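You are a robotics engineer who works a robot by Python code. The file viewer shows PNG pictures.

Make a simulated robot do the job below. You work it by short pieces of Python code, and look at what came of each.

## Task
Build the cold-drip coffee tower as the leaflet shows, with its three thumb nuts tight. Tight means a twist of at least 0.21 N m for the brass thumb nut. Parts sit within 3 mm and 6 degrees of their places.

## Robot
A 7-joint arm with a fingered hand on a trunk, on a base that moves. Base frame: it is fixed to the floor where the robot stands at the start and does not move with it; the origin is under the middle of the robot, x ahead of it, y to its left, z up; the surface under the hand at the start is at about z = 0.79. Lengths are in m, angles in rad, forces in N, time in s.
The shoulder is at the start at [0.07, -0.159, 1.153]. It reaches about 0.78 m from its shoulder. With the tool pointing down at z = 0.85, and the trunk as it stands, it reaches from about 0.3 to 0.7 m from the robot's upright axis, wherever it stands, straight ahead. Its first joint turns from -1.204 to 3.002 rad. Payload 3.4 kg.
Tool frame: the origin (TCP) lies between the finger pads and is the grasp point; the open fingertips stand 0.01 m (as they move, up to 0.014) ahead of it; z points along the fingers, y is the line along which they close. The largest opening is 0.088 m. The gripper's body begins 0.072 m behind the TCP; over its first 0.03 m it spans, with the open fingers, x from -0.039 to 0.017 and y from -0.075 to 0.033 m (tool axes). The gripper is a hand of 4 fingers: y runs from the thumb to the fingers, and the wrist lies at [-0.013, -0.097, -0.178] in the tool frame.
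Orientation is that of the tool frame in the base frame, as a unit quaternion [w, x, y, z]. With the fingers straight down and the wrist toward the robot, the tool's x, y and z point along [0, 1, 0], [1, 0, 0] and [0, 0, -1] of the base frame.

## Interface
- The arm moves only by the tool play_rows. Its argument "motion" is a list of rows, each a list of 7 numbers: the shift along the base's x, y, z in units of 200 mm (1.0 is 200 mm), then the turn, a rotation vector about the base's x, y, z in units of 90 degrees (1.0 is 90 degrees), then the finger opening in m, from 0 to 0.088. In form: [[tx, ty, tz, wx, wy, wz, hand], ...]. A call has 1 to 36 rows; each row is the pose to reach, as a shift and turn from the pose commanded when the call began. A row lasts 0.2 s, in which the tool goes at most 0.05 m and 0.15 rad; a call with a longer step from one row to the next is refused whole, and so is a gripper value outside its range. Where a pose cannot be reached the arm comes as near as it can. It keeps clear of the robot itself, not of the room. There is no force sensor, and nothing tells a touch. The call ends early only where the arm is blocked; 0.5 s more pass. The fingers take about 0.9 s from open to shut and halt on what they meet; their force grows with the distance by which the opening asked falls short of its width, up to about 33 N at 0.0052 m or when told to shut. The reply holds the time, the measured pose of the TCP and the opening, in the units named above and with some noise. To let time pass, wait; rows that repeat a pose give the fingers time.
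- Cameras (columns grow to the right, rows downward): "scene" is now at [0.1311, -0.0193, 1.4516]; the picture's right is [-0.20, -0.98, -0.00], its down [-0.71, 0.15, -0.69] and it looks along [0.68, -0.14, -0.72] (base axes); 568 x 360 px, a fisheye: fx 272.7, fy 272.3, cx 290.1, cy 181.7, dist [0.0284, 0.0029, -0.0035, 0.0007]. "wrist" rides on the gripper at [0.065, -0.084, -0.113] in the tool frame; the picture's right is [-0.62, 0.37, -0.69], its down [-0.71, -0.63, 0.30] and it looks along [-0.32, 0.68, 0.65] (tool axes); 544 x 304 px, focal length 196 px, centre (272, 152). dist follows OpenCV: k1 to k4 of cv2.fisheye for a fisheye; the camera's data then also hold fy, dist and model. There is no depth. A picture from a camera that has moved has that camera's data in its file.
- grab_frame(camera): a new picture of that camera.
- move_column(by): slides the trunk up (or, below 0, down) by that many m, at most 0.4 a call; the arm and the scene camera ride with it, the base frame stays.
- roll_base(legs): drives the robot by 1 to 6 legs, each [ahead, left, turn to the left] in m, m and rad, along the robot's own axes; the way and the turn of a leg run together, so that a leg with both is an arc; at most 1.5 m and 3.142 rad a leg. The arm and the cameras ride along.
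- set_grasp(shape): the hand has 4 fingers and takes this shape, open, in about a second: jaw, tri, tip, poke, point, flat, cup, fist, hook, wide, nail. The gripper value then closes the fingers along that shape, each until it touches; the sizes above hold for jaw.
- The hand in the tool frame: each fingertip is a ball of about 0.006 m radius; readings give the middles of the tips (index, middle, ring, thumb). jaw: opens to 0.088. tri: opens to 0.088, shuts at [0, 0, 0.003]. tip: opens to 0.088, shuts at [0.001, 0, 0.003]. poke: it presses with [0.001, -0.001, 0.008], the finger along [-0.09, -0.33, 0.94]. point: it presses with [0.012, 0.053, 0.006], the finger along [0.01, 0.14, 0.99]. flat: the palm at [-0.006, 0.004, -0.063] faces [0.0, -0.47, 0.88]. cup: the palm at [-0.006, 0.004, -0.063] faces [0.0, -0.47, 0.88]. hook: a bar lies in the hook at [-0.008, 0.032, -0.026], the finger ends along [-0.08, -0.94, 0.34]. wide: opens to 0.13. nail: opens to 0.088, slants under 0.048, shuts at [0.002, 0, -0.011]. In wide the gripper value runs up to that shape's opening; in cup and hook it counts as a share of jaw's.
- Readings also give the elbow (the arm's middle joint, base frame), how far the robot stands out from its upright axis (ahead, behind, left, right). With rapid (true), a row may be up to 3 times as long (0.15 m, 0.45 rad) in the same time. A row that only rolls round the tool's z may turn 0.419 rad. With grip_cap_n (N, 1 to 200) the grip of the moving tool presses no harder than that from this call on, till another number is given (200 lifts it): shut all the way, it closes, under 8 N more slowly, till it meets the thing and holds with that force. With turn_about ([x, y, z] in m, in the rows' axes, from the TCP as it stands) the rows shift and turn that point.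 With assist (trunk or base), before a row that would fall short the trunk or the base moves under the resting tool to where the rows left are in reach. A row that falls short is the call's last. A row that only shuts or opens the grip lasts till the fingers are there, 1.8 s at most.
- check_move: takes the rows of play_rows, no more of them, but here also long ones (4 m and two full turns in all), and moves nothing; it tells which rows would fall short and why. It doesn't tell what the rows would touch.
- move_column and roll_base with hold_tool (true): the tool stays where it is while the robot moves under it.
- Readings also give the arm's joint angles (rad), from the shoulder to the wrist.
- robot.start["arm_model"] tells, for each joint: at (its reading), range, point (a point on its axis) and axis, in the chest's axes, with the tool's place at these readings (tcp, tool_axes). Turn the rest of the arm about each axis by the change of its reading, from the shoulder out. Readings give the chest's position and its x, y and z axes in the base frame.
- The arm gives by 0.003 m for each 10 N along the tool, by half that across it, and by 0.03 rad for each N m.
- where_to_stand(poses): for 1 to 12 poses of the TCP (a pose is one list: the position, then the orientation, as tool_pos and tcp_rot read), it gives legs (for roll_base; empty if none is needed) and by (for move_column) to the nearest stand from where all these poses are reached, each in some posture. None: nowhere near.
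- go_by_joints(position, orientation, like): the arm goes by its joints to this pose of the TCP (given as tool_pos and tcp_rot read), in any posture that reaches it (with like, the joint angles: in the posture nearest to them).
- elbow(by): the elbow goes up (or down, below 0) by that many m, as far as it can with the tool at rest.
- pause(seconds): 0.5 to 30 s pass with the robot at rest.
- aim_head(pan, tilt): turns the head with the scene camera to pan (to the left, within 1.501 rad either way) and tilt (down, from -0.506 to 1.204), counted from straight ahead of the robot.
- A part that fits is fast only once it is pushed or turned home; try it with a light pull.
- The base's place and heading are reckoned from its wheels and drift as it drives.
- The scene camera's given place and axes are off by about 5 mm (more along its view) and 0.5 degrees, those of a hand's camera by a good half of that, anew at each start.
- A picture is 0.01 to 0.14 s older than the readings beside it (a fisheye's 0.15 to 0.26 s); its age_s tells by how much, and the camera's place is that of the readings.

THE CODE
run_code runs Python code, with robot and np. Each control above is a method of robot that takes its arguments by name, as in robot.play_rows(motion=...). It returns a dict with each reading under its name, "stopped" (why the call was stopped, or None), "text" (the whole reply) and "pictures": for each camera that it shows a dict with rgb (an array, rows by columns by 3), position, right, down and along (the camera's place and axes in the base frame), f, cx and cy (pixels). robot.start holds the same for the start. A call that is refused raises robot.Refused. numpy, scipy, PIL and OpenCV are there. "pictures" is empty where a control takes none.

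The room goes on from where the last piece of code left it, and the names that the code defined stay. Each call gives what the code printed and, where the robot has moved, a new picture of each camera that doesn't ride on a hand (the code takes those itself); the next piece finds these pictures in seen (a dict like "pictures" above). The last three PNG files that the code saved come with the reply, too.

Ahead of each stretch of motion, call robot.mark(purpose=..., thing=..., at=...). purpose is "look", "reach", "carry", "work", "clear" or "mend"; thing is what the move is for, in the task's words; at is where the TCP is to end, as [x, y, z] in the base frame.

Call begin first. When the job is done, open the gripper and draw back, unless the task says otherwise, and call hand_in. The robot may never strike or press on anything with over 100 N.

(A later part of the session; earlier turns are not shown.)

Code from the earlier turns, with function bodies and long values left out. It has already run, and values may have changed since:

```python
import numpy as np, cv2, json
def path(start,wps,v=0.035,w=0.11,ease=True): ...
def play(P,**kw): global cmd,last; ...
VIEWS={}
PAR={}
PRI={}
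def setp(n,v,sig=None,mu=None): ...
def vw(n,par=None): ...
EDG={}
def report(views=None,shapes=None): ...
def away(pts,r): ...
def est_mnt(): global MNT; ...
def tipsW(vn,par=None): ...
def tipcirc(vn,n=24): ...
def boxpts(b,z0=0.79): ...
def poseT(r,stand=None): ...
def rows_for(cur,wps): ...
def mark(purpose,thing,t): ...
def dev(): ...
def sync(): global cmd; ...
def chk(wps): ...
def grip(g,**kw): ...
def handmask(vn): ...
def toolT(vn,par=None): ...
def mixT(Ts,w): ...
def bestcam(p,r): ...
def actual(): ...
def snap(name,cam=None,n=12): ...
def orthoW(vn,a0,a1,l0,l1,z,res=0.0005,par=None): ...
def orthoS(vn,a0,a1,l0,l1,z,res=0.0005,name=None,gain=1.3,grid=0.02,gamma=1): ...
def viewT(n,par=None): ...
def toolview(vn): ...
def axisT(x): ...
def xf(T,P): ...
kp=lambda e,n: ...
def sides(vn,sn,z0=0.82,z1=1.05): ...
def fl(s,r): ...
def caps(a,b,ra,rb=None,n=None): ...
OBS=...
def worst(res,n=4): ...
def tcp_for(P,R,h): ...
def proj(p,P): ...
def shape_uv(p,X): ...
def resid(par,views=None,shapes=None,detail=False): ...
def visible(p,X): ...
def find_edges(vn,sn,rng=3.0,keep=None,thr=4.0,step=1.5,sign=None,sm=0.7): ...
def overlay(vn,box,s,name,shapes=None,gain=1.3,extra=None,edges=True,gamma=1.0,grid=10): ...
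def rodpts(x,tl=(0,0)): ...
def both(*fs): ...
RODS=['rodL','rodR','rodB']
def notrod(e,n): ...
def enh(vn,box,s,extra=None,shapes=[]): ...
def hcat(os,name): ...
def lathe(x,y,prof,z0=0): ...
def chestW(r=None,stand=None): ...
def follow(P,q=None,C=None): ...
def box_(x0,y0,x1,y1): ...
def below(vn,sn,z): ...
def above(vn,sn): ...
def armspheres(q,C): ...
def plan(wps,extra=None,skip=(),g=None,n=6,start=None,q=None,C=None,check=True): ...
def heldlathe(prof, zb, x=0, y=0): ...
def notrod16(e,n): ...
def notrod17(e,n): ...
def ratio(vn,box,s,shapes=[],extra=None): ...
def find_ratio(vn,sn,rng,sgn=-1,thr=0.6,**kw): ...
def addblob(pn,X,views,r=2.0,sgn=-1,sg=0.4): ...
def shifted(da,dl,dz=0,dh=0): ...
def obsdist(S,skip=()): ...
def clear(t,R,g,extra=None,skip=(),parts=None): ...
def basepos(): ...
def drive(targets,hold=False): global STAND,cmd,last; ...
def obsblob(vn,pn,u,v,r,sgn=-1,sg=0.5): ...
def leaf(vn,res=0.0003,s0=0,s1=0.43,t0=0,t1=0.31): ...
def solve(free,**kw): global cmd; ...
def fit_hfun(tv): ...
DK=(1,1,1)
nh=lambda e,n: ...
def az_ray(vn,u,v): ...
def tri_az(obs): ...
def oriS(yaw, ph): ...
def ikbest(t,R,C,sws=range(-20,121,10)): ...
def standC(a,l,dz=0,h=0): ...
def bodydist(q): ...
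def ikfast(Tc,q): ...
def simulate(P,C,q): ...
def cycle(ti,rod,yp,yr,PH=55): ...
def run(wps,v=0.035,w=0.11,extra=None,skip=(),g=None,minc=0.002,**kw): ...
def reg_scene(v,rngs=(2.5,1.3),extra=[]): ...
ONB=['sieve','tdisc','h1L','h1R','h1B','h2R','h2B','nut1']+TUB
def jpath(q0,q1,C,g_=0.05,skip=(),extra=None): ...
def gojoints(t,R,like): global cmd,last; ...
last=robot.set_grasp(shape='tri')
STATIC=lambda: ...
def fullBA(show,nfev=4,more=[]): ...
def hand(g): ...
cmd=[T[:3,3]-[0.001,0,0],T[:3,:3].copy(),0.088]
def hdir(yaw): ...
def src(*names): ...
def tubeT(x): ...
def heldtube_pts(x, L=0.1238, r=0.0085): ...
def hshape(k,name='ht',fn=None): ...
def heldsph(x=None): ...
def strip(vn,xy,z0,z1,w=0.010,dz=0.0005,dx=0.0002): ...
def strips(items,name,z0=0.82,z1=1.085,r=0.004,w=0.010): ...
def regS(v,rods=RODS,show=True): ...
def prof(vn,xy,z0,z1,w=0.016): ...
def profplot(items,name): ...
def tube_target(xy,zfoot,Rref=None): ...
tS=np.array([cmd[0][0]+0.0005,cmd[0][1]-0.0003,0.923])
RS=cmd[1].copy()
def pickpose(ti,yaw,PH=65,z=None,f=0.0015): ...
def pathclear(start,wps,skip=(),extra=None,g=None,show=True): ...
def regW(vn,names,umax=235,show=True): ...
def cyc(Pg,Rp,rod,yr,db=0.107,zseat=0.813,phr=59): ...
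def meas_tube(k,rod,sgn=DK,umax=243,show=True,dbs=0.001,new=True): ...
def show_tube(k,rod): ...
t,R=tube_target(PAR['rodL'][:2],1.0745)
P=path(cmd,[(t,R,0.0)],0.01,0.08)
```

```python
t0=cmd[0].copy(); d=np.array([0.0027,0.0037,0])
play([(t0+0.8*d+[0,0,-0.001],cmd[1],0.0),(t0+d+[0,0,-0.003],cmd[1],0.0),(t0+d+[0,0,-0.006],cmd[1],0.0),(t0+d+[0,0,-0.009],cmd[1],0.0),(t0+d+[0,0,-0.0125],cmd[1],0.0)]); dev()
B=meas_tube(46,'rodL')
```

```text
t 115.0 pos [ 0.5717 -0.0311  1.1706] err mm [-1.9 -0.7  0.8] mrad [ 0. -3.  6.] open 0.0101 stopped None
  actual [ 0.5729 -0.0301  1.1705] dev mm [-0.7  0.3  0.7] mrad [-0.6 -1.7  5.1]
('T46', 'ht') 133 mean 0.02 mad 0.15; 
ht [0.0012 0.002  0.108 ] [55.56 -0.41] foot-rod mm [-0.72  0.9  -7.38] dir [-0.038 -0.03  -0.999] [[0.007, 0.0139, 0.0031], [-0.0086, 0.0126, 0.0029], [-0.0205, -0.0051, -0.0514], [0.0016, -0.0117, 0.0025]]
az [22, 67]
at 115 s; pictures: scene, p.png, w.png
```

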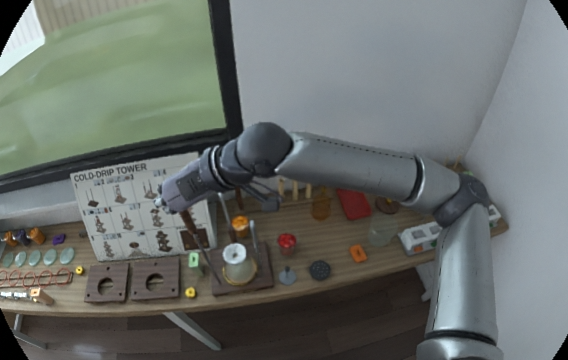

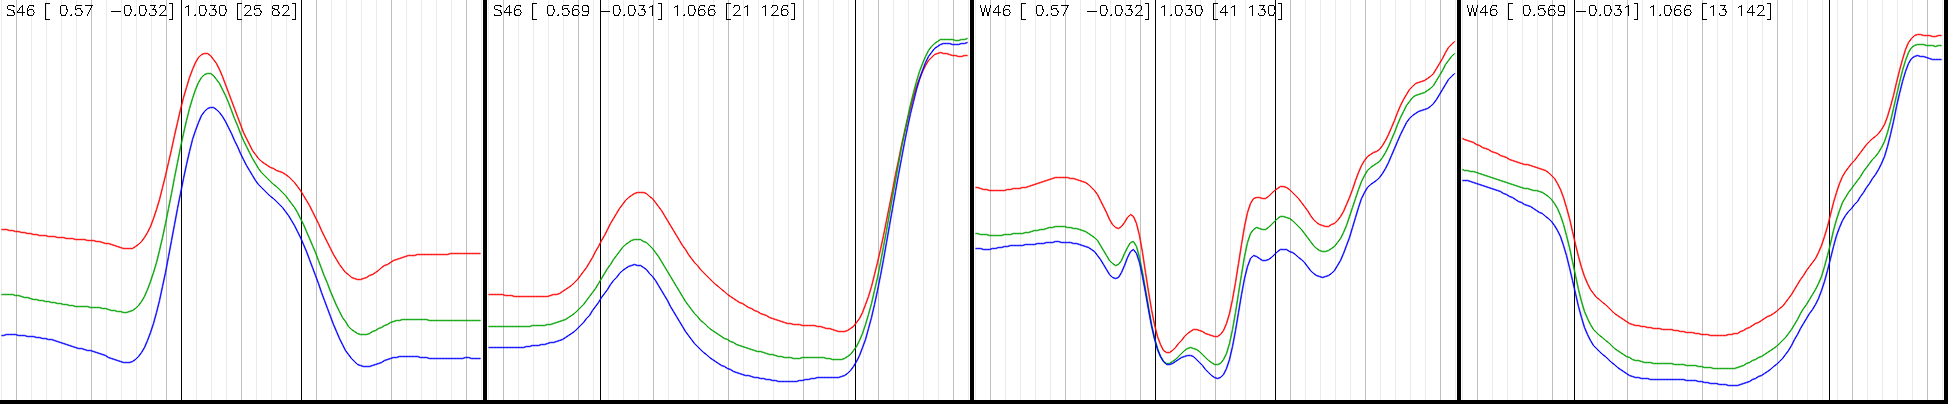

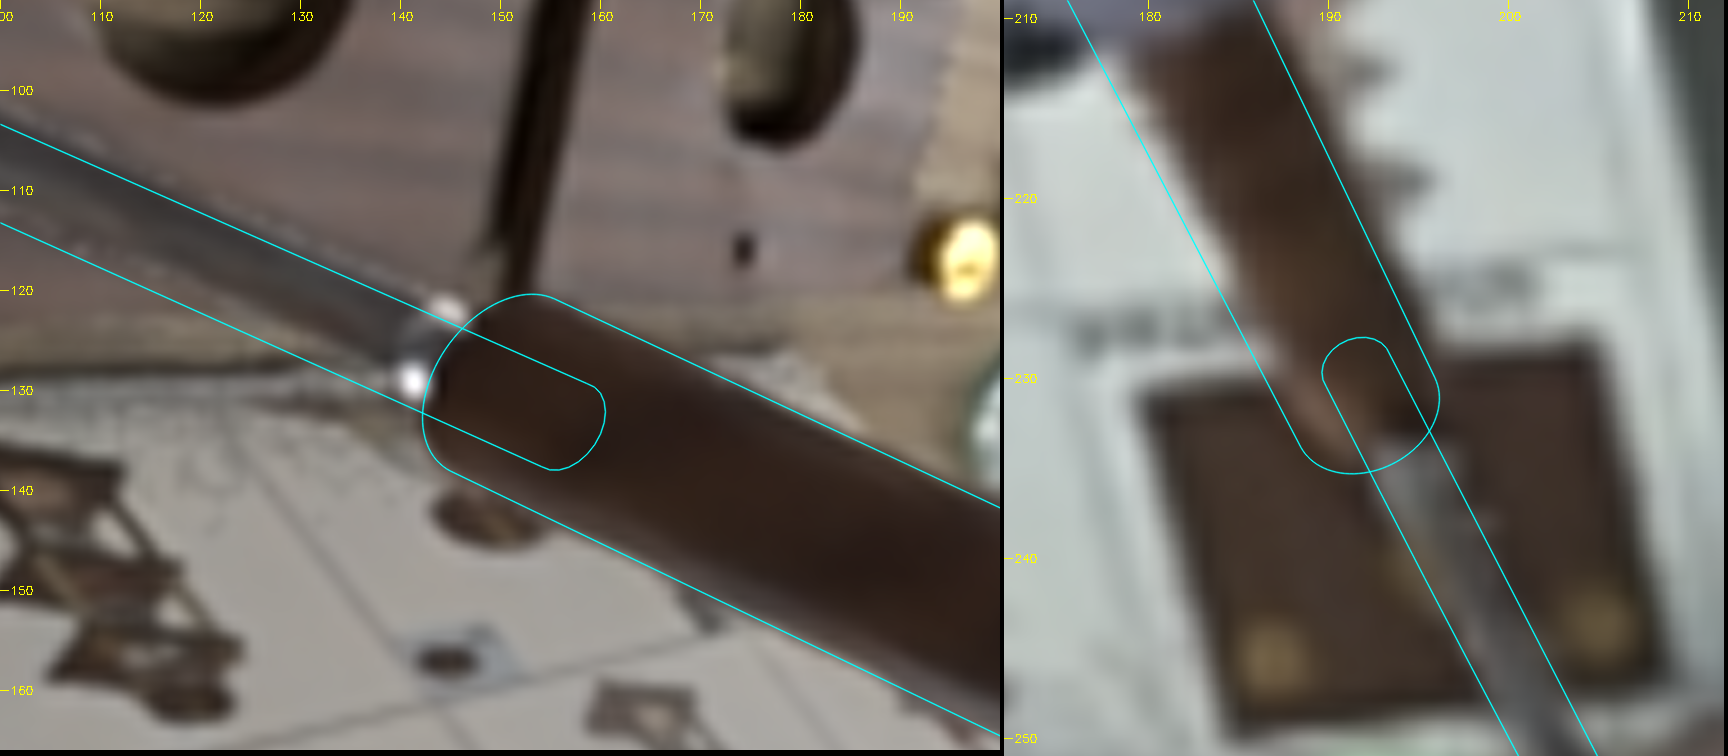

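```python
def slide_down(rod,zseat,k,bias=(0,0,0),v=0.03):
    global tS,RS
    c,dn,_=heldtube_pts(PAR['ht']); RS=cmd[1].copy(); xy=PAR[rod][:2]-(RS@c)[:2]+np.array(bias)[:2]
    tS=np.r_[xy,zseat+PAR['ht'][2]+0.002-(RS@c)[2]]; print(tS,tS-cmd[0])
    return run([(np.r_[xy,cmd[0][2]-0.018],RS,0.0),(tS,RS,0.0)],v=v,skip=(rod,),g=0.014)
slide_down('rodL',0.813,47,bias=(0.0004,-0.0005,0))
snap('W47'); snap('S47'); regS('S47',show=False)
PAR['sp'][:4]=[*PAR['rodL'][:2],0.815,0.9388]
s=proj(vw('S47'),np.r_[0.6,-0.092,0.92]).astype(int)
hcat([overlay('W47',(60,0,420,304),3,None,shapes=['sp']+RODS,gain=1.4),overlay('S47',(s[0]-55,s[1]-60,s[0]+55,s[1]+55),8,None,shapes=RODS,gain=1.3)],'w.png')
```

```text
[ 0.5699453  -0.03481764  0.92301781] [-0.00364135 -0.00440801 -0.24675063]
[('wrist/rodR', 12.8), ('thumb/car', 20.1), ('arm/rodR', 27.3), ('palm/rodR', 35.6), ('cam/rodR', 40.2), ('fing/car', 42.0)] | margin [1.37 1.05 0.79 0.47 1.04 1.31 1.68] | q [ 1.17  0.65  1.48  1.86 -1.81 -0.29 -1.32] sw 94 | 
t 117.4 pos [ 0.5684 -0.0338  0.9243] err mm [-1.6  1.   1.3] mrad [ 0. -3.  6.] open 0.0108 stopped None
  actual [ 0.5703 -0.0335  0.925 ] dev mm [0.3 1.3 2. ] mrad [-1.2 -1.9  4.8]
at 117 s; pictures: scene, w.png
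```

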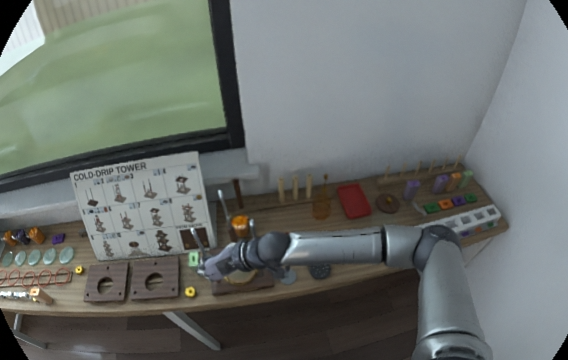

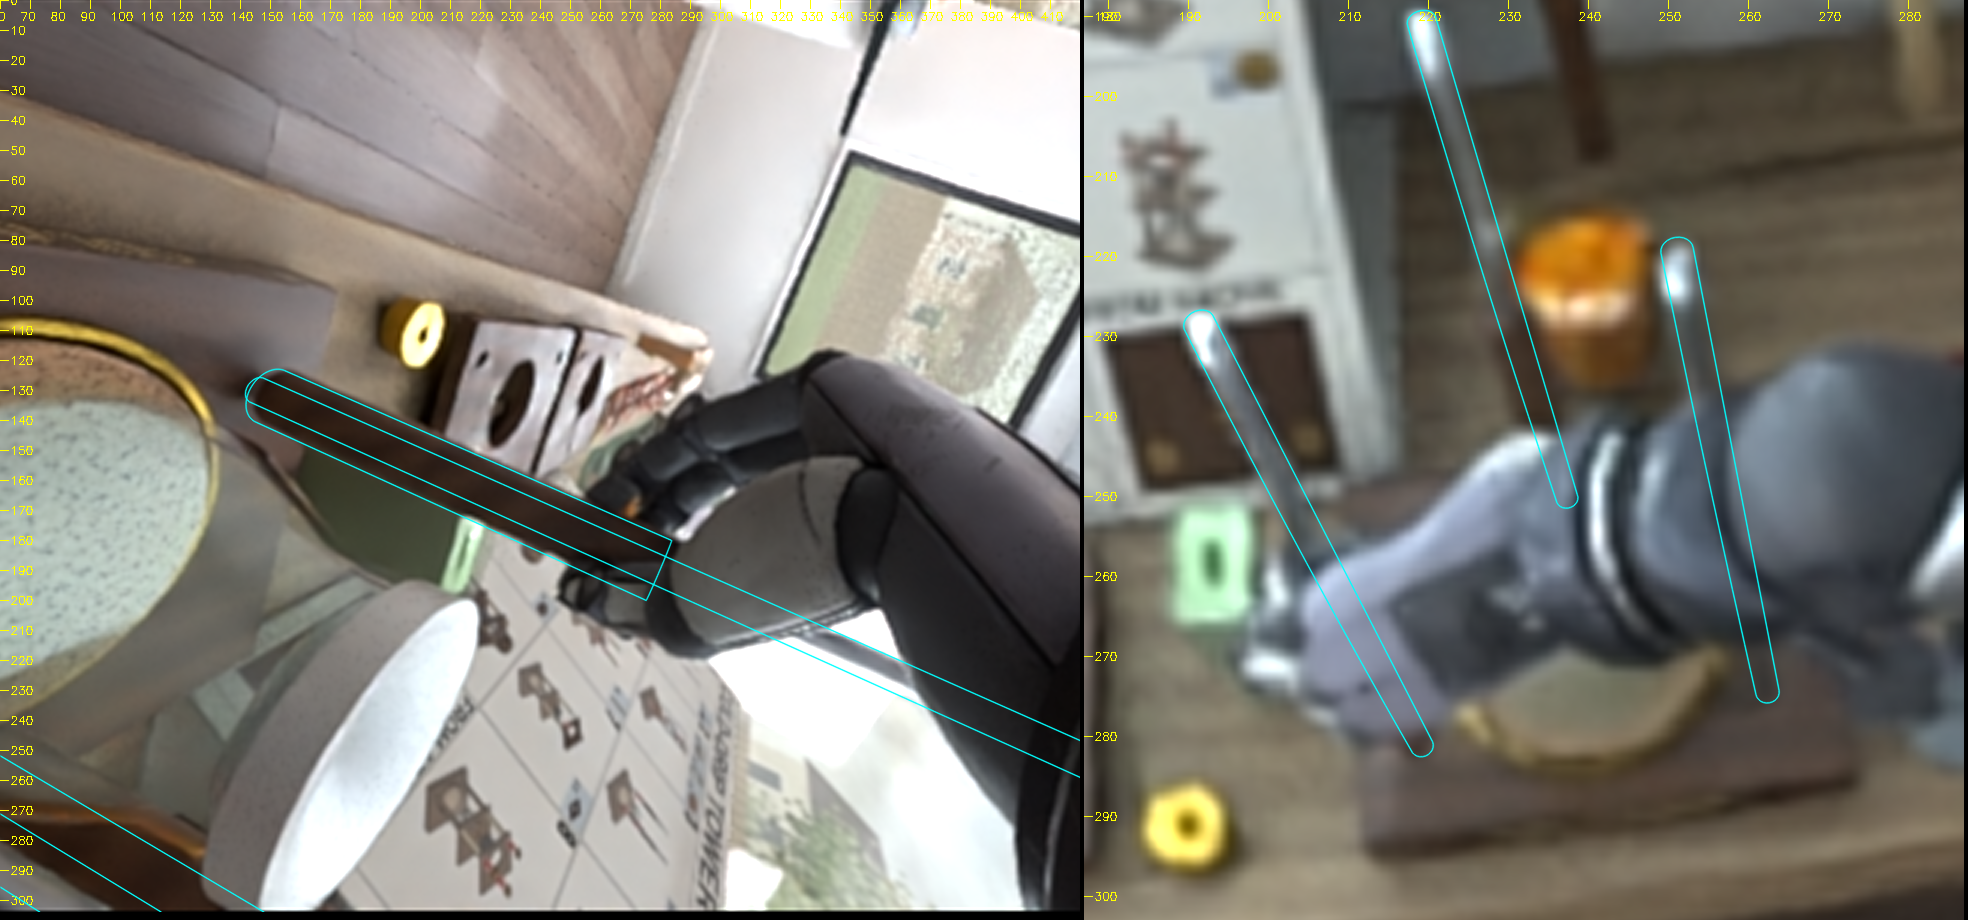

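```python
OBS['spL']=(*PAR['rodL'][:2],0.0085,0.937)
Pg,Rp=pickpose(0,10); st=[cmd[0],cmd[1],0.032]
wps=[(tS-0.022*hdir(32)+[0,0,0.015],RS,0.032),(np.array([0.548,-0.048,1.04]),oriS(29,55),0.032),(np.array([0.575,-0.075,1.115]),oriS(24,55),0.032),(np.array([0.70,-0.135,1.11]),oriS(18,58),0.032),(np.array([0.775,-0.135,0.99]),oriS(12,63),0.032),(Pg-0.022*hdir(10)+[0,0,0.003],Rp,0.032)]
pathclear(st,wps); plan(wps+[(Pg,Rp,0.027)],start=st,n=10); print(chk(wps+[(Pg,Rp,0.027)]))
```

```text
[('fing/rodL', 4), ('fing/spL', 13), ('fing/rodL', 17), ('fing/rodL', 17), ('fing/rodL', 18), ('fing/rodL', 17), ('fing/rodL', 15), ('fing/rodL', 15), ('fing/rodL', 25), ('fing/rodL', 37), ('fing/rodL', 47), ('thumb/rodB', 52), ('fing/rodB', 39), ('fing/rodB', 31), ('fing/rodB', 33), ('fing/rodB', 39), ('fing/rodB', 34), ('fing/rodB', 31), ('fing/rodB', 31), ('palm/rodB', 35), ('palm/rodB', 41), ('palm/rodB', 48), ('fing/tube0', 52), ('fing/tube0', 32), ('fing/tube0', 18)]
[('fing/rodL', 3.3), ('thumb/tube0', 3.6), ('thumb/sill', 4.7), ('fing/spL', 4.9), ('fing/tube0', 5.5), ('fing/sill', 8.7), ('thumb/spL', 9.5), ('cam/berry', 13.8), ('thumb/rodL', 14.0), ('thumb/car', 15.4)] | margin [1.54 0.54 0.34 0.32 0.86 1.37 0.35] | q [ 0.98  0.14  2.22  0.62 -1.12 -0.52 -2.65] sw 130 | 
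every row is in reach
at 117 s; pictures: scene
```

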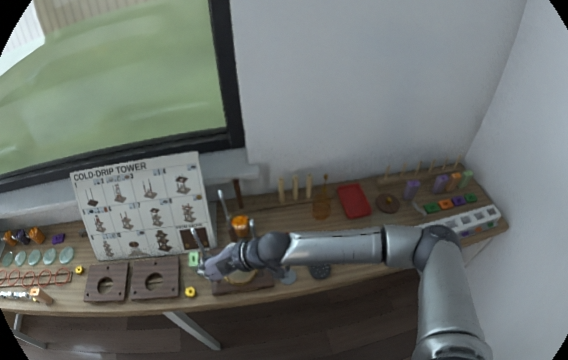

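```python
mark('clear','dark spacer',wps[0][0]); grip(0.032)
mark('reach','dark spacer',Pg)
P=path(cmd,wps,0.04,0.11,ease=False); P+=path(wps[-1],[(Pg,Rp,0.029)],0.012,0.1)
play(P); dev()
snap('W48'); regW('W48',['tube0'])
T=toolT('W48'); print((np.linalg.inv(T)@np.r_[PAR['tube0'][:2],0.904,1])[:3]*1000)
overlay('W48',(120,60,420,304),5,'w.png',shapes=['tube0'],extra=tipcirc('W48'));
```

```text
t 118.7 pos [ 0.5684 -0.0343  0.9247] err mm [-1.5  0.5  1.7] mrad [ 0. -3.  6.] open 0.03 stopped None
t 122.8 pos [ 0.8299 -0.1171  0.9038] err mm [-0.3  0.6 -0.1] mrad [-1. -5.  1.] open 0.0275 stopped None
  actual [ 0.8296 -0.1172  0.9038] dev mm [-0.5  0.4 -0.2] mrad [-1.3 -2.7  1.2]
('W48', 'tube0') 156 mean 0.20 mad 0.21; 
[-0.4 -0.5 -0.1  0.8 -0.8  0.1] tool-cmd [-0.8  0.5 -1. ]
[-1.85975379 -0.660814    1.50560986]
at 123 s; pictures: scene, w.png
```

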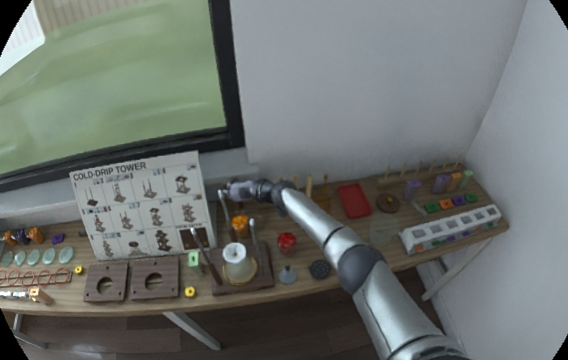

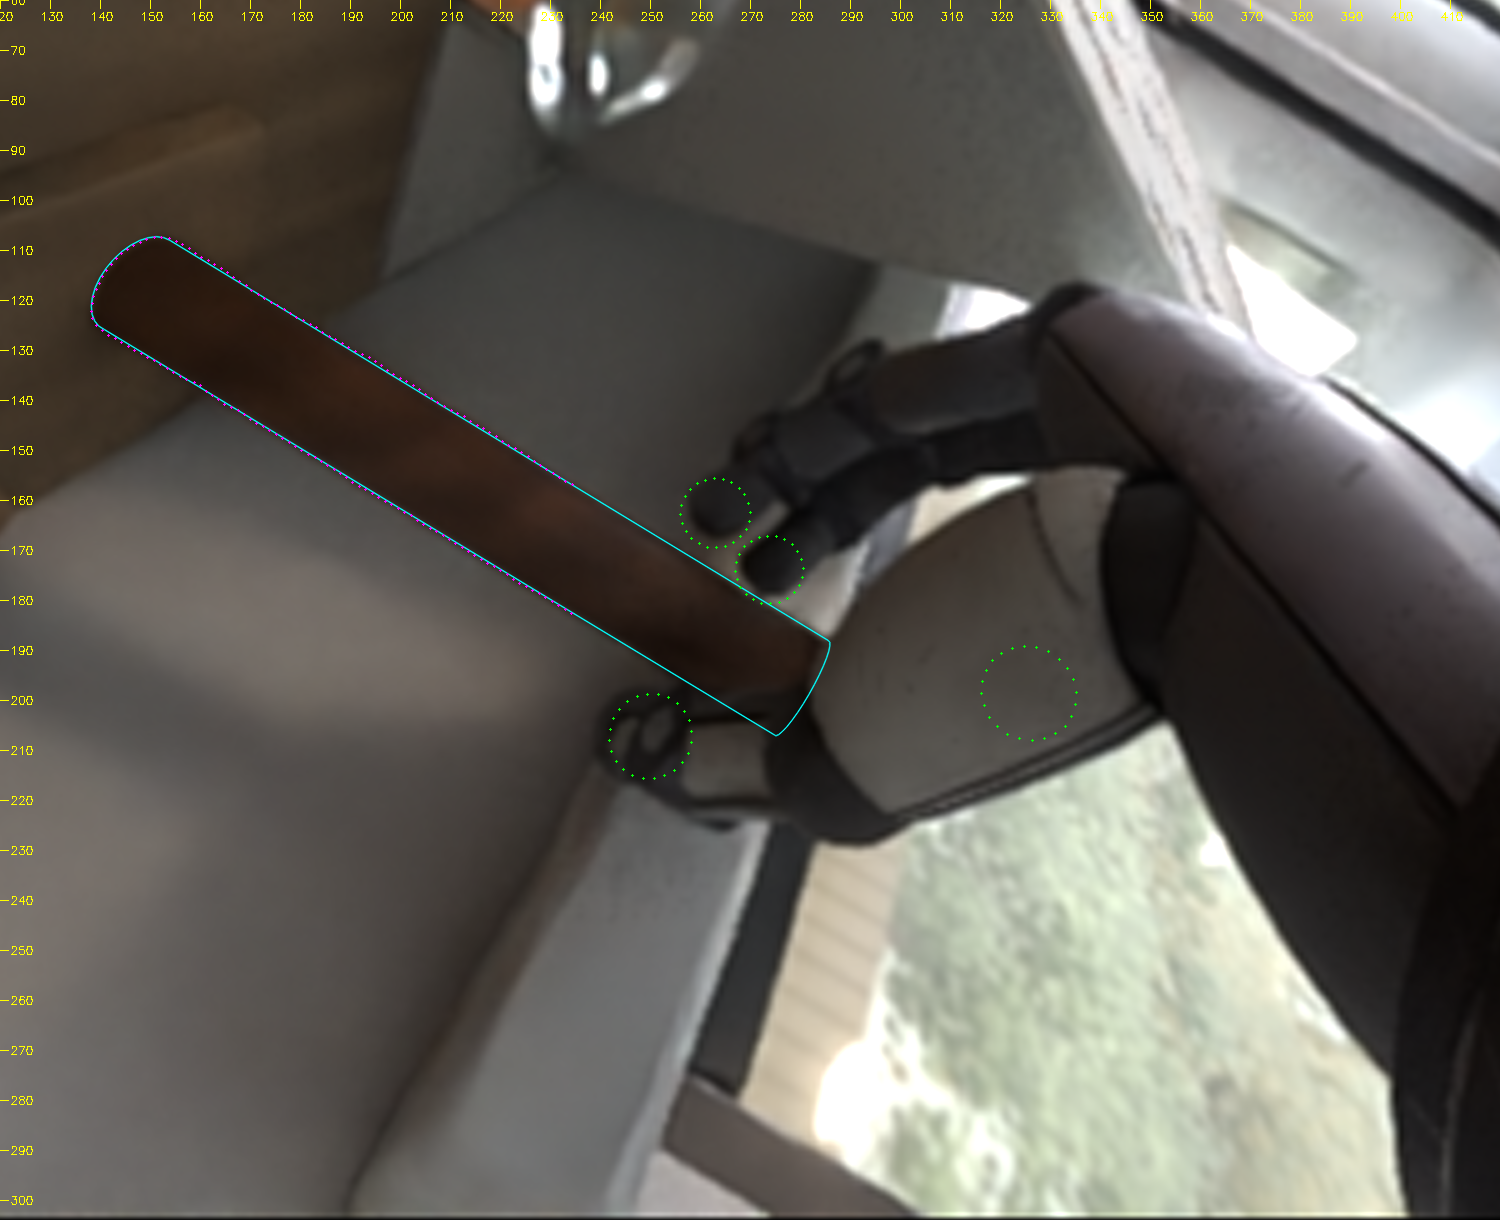

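```python
grip(0.0,grip_cap_n=5); T=dev(); print(last['fingertips'])
del OBS['tube0']; ONB.remove('tube0')
db=T[2,3]-0.0005-0.7968
a,b=cyc(Pg,Rp,'rodR',32,phr=54.5,db=db); a[2]=(np.array([0.735,-0.15,a[2][0][2]]),*a[2][1:]); a[3]=(np.r_[0.625,-0.153,a[3][0][2]-0.004],*a[3][1:]); a[4]=(a[4][0]+[0,0,-0.002],*a[4][1:])
q=plan(a,extra=heldsph([0,0,db,np.radians(58),0]),g=0.014); plan(b,start=a[-1],q=q,skip=('rodR',),g=0.032); print(chk(a+b))
```

```text
t 124.0 pos [ 0.8299 -0.1172  0.9039] err mm [-0.2  0.5 -0. ] mrad [-1. -5.  1.] open 0.0111 stopped None
  actual [ 0.8297 -0.1172  0.904 ] dev mm [-0.4  0.5  0.1] mrad [-1.3 -3.   0.8]
[[0.0084, 0.0124, 0.0043], [-0.0077, 0.0107, 0.0041], [-0.0208, -0.0058, -0.0489], [-0.0003, -0.0129, 0.0031]]
[('held/sill', 3.5), ('held/rodR', 5.1), ('thumb/sill', 5.8), ('fing/sill', 7.5), ('held/table', 12.2), ('cam/berry', 27.8)] | margin [1.48 0.57 0.4  0.43 1.61 1.07 0.4 ] | q [ 1.47  1.05  2.    2.09 -1.13 -0.84 -1.5 ] sw 102 | every row is in reach
[('fing/car', 24.9), ('thumb/car', 45.4), ('thumb/berry', 72.8), ('thumb/tamper', 76.2), ('fing/spL', 83.7), ('palm/car', 85.2)] | margin [1.51 1.41 0.57 0.37 1.59 1.18 0.91] | q [ 0.91  1.01  1.79  1.96 -1.22 -0.44 -2.09] sw 96 | 
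every row is in reach
at 124 s; pictures: scene
```

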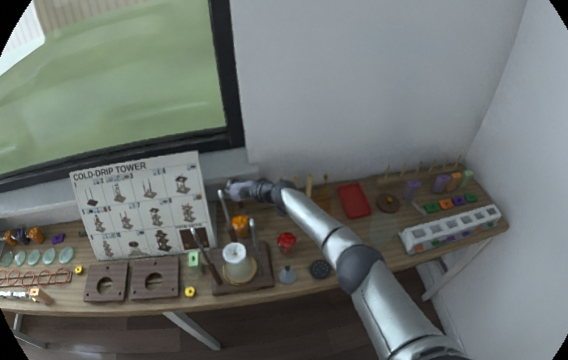

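```python
a[4]=(a[4][0]+[0,0,0.001],*a[4][1:])
mark('carry','dark spacer',b[0][0])
P=path(cmd,a,0.035,0.11); play(P+[P[-1]]); dev()
PAR['ht'][:]=[0.002,0.0,db,np.radians(55),0]
B=meas_tube(49,'rodR')
```

```text
t 127.6 pos [ 0.5691 -0.153   1.1838] err mm [-0.4 -0.7  0.1] mrad [-0. -4.  2.] open 0.0114 stopped None
  actual [ 0.5689 -0.1511  1.1838] dev mm [-0.6  1.2  0.1] mrad [-1.  -3.1  0.7]
('T49', 'ht') 153 mean 0.06 mad 0.09; 
ht [0.0008 0.0011 0.1066] [53.16 -1.56] foot-rod mm [3.55 1.26 7.29] dir [ 0.037 -0.012 -0.999] [[0.0084, 0.0124, 0.0043], [-0.0076, 0.0102, 0.0023], [-0.0207, -0.0049, -0.0529], [0.0003, -0.0128, 0.0026]]
az [2, 65]
at 128 s; pictures: scene, p.png, w.png
```

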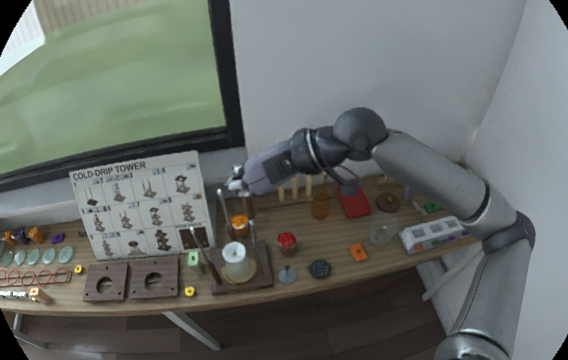

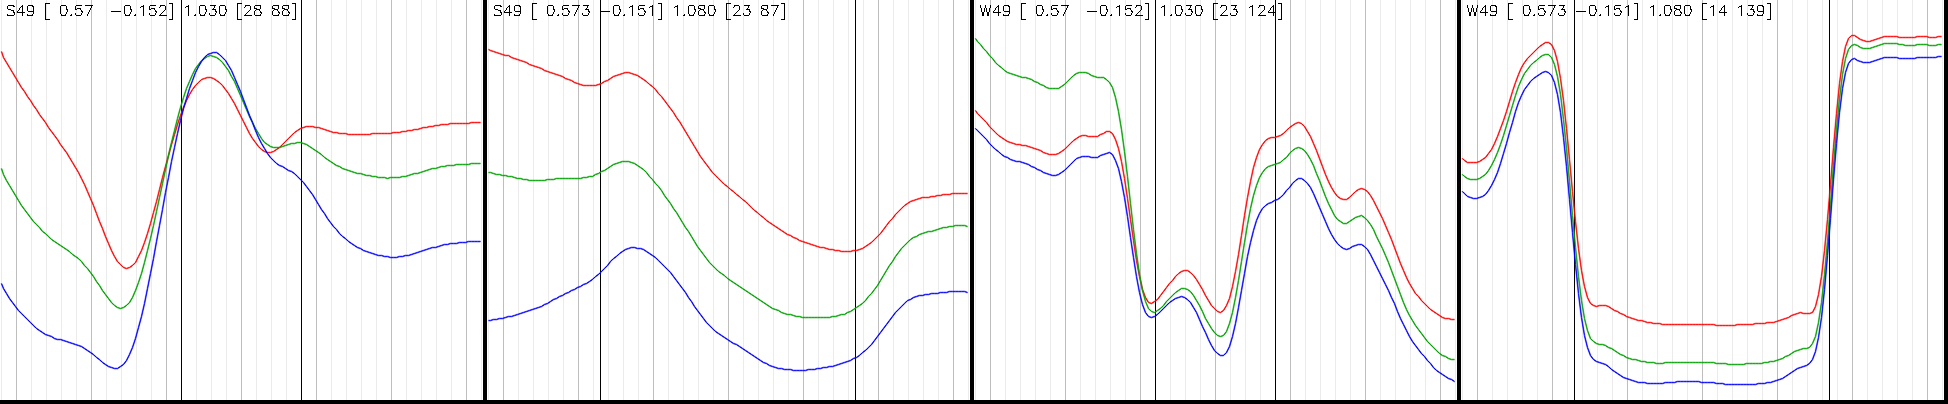

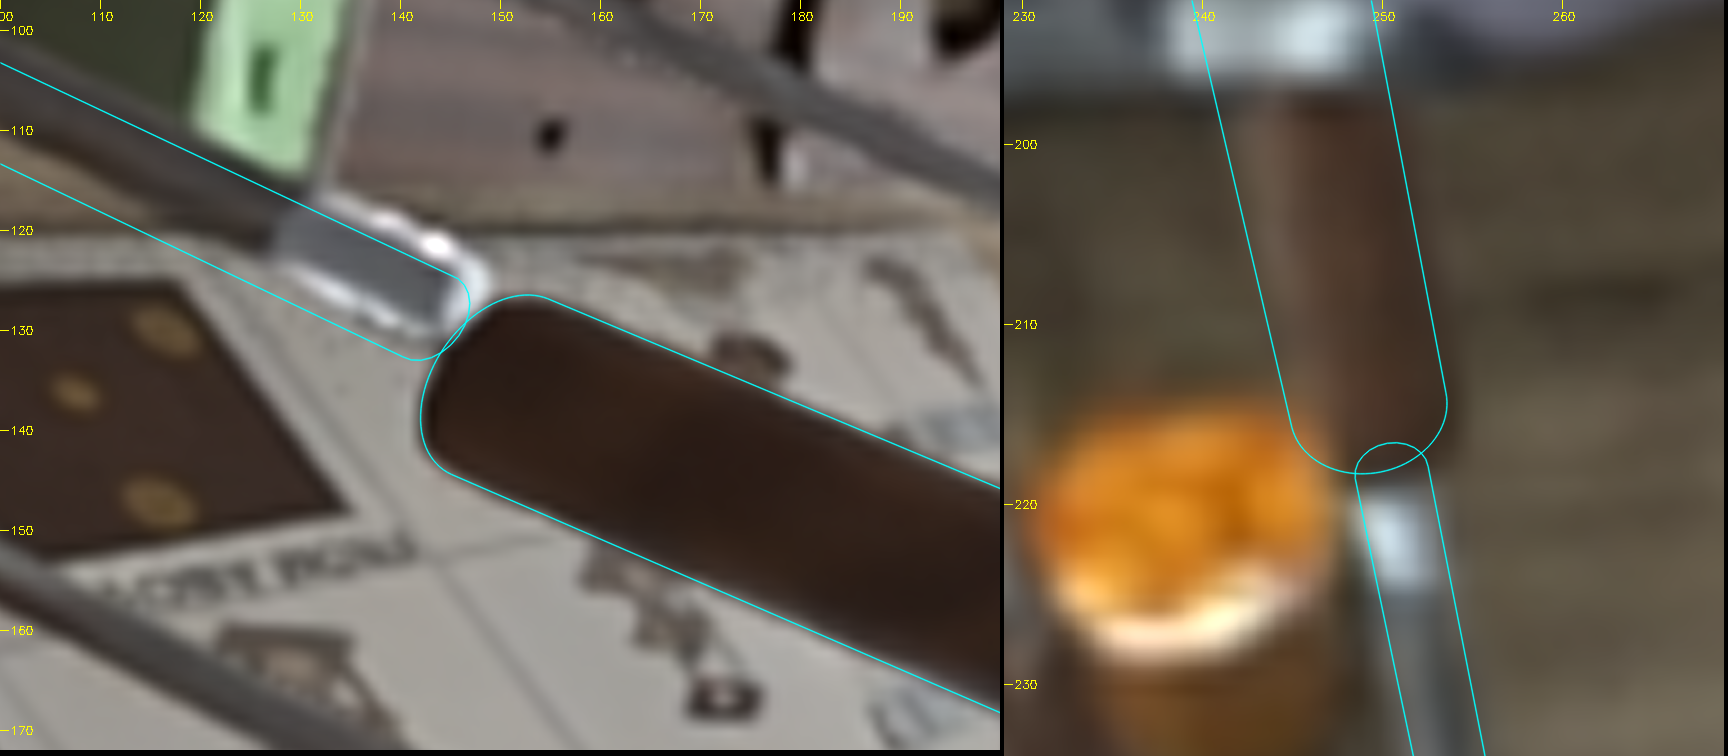

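```python
t0=cmd[0].copy(); d=np.array([-0.0044,0.0008,0])
play([(t0+0.8*d+[0,0,-0.001],cmd[1],0.0),(t0+d+[0,0,-0.0035],cmd[1],0.0),(t0+d+[0,0,-0.007],cmd[1],0.0),(t0+d+[0,0,-0.010],cmd[1],0.0),(t0+d+[0,0,-0.014],cmd[1],0.0)]); dev()
B=meas_tube(50,'rodR')
```

```text
t 129.0 pos [ 0.5625 -0.1517  1.1708] err mm [-2.6 -0.2  1.1] mrad [ 2. -4.  3.] open 0.012 stopped None
  actual [ 0.564  -0.1516  1.1718] dev mm [-1.1 -0.1  2. ] mrad [ 0.8 -3.4  1.3]
('T50', 'ht') 142 mean -0.07 mad 0.15; 
ht [0.0002 0.0018 0.1071] [53.65 -4.72] foot-rod mm [ 0.09 -4.24 -5.1 ] dir [ 0.06  -0.061 -0.996] [[0.008, 0.0106, 0.0036], [-0.0077, 0.0099, 0.0034], [-0.0207, -0.0044, -0.0545], [-0.0014, -0.0128, 0.0022]]
az [2, 64]
at 129 s; pictures: scene, p.png, w.png
```

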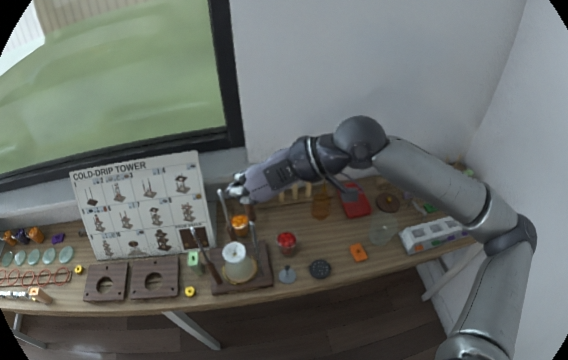

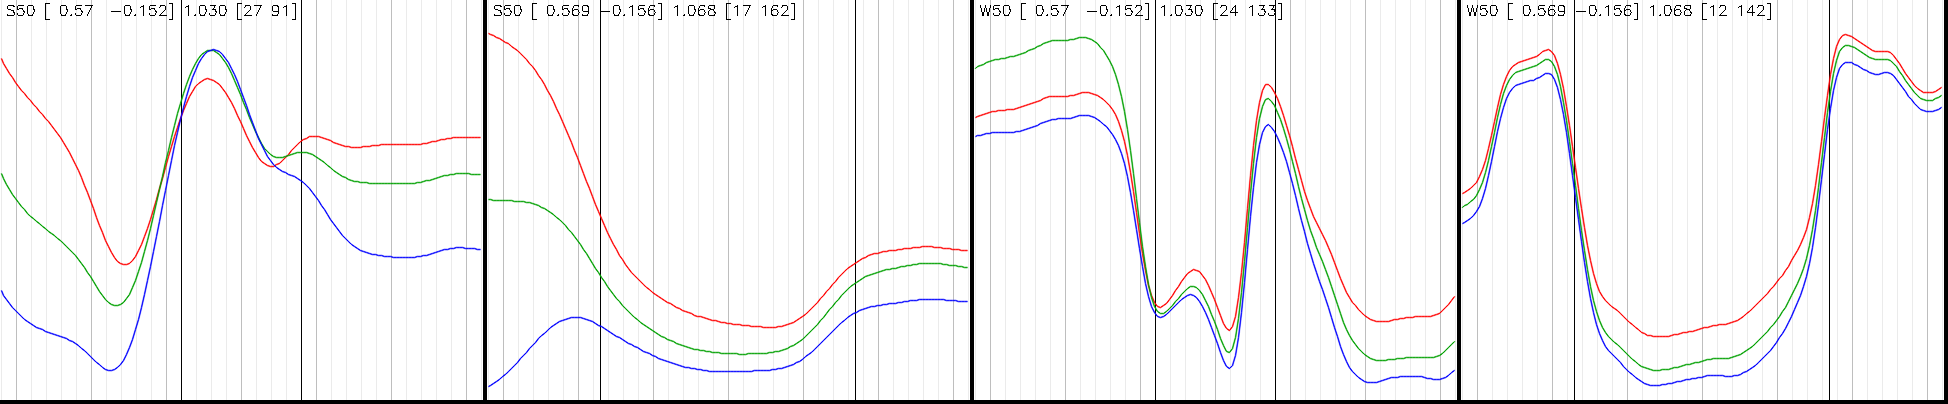

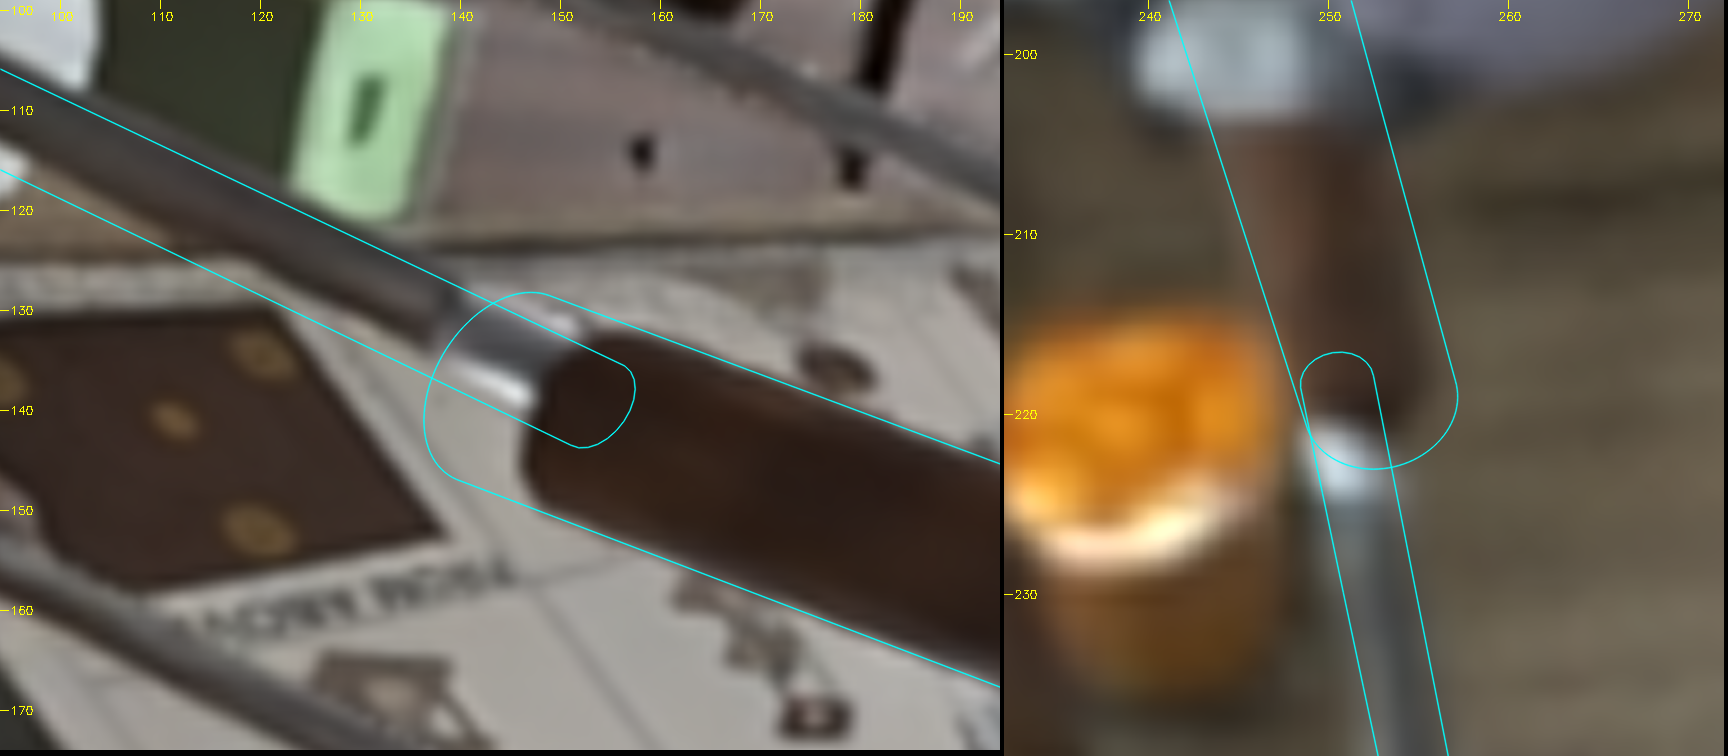

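```python
PAR['ht'][:]=[0.0002,0.001,0.1005,np.radians(51),np.radians(-2)]
B=meas_tube(50,'rodR',new=False,dbs=0.0007)
```

```text
('T50', 'ht') 145 mean 0.08 mad 0.17; 
ht [-0.0002  0.0015  0.1005] [52.1  -3.57] foot-rod mm [ 0.74 -1.21  1.52] dir [ 0.072 -0.03  -0.997] [[0.008, 0.0106, 0.0036], [-0.0077, 0.0099, 0.0034], [-0.0207, -0.0044, -0.0545], [-0.0014, -0.0128, 0.0022]]
az [2, 64]
at 129 s; pictures: p.png, w.png
```

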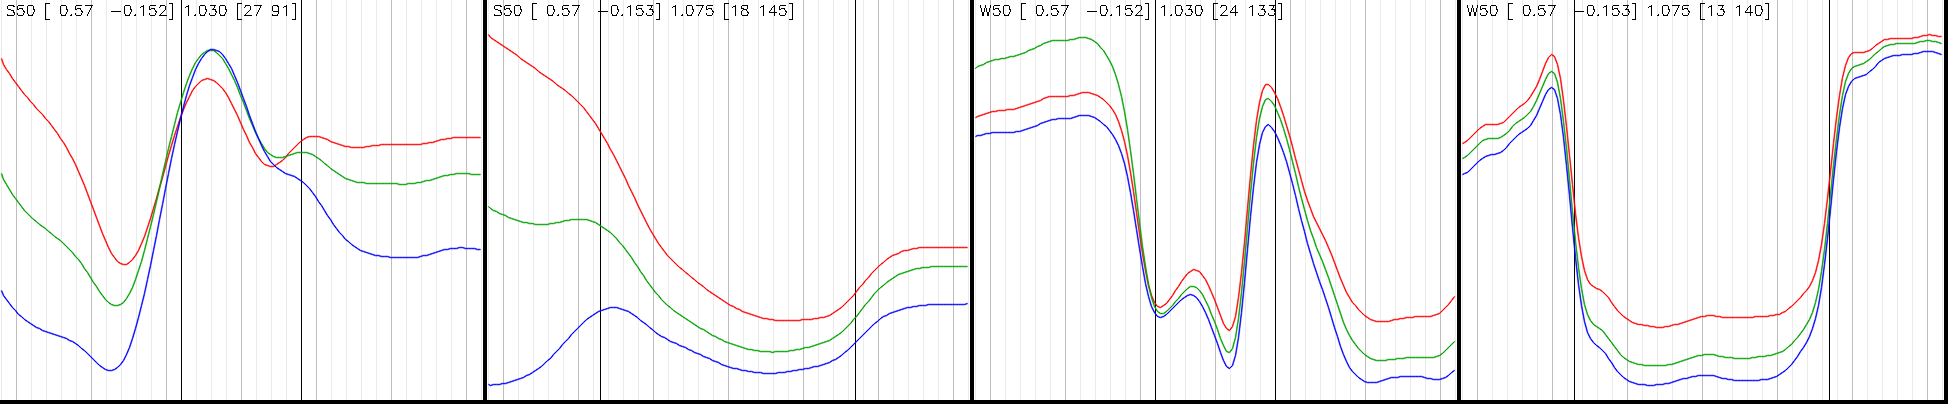

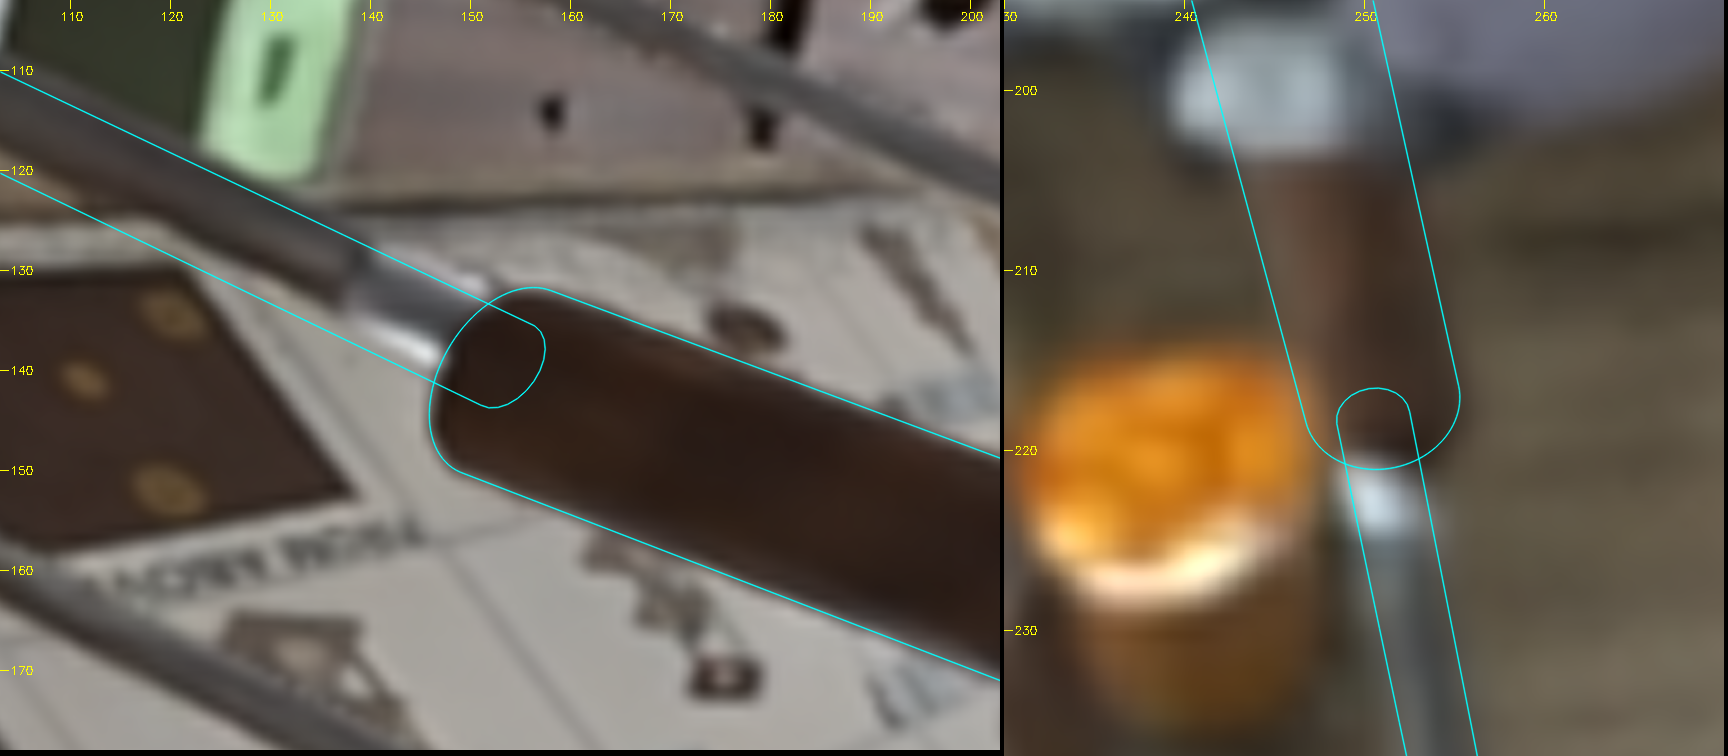

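```python
t,R=tube_target(PAR['rodR'][:2]+[-0.0005,0.0002],1.0735); print(t-cmd[0])
mark('mend','dark spacer',t)
P=[(cmd[0]+[0,0,0.004],cmd[1],0.0)]; P+=path(P[0],[(t,R,0.0)],0.01,0.08); play(P+[P[-1]]); dev()
B=meas_tube(51,'rodR')
```

```text
[ 0.00486715 -0.00171324  0.00422973]
t 129.9 pos [ 0.5684 -0.1534  1.1762] err mm [-1.6 -0.2  2.2] mrad [-1. -2. -0.] open 0.0119 stopped None
  actual [ 0.5696 -0.153   1.1758] dev mm [-0.4  0.2  1.9] mrad [-2.4  0.3  0.6]
('T51', 'ht') 145 mean -0.04 mad 0.14; 
ht [-0.0006  0.0019  0.1007] [48.88 -5.61] foot-rod mm [5.14 0.29 5.26] dir [ 0.066 -0.003 -0.998] [[0.008, 0.0106, 0.0036], [-0.007, 0.0098, 0.0029], [-0.0207, -0.0044, -0.0545], [-0.0012, -0.0127, 0.0019]]
az [2, 66]
at 130 s; pictures: scene, p.png, w.png
```

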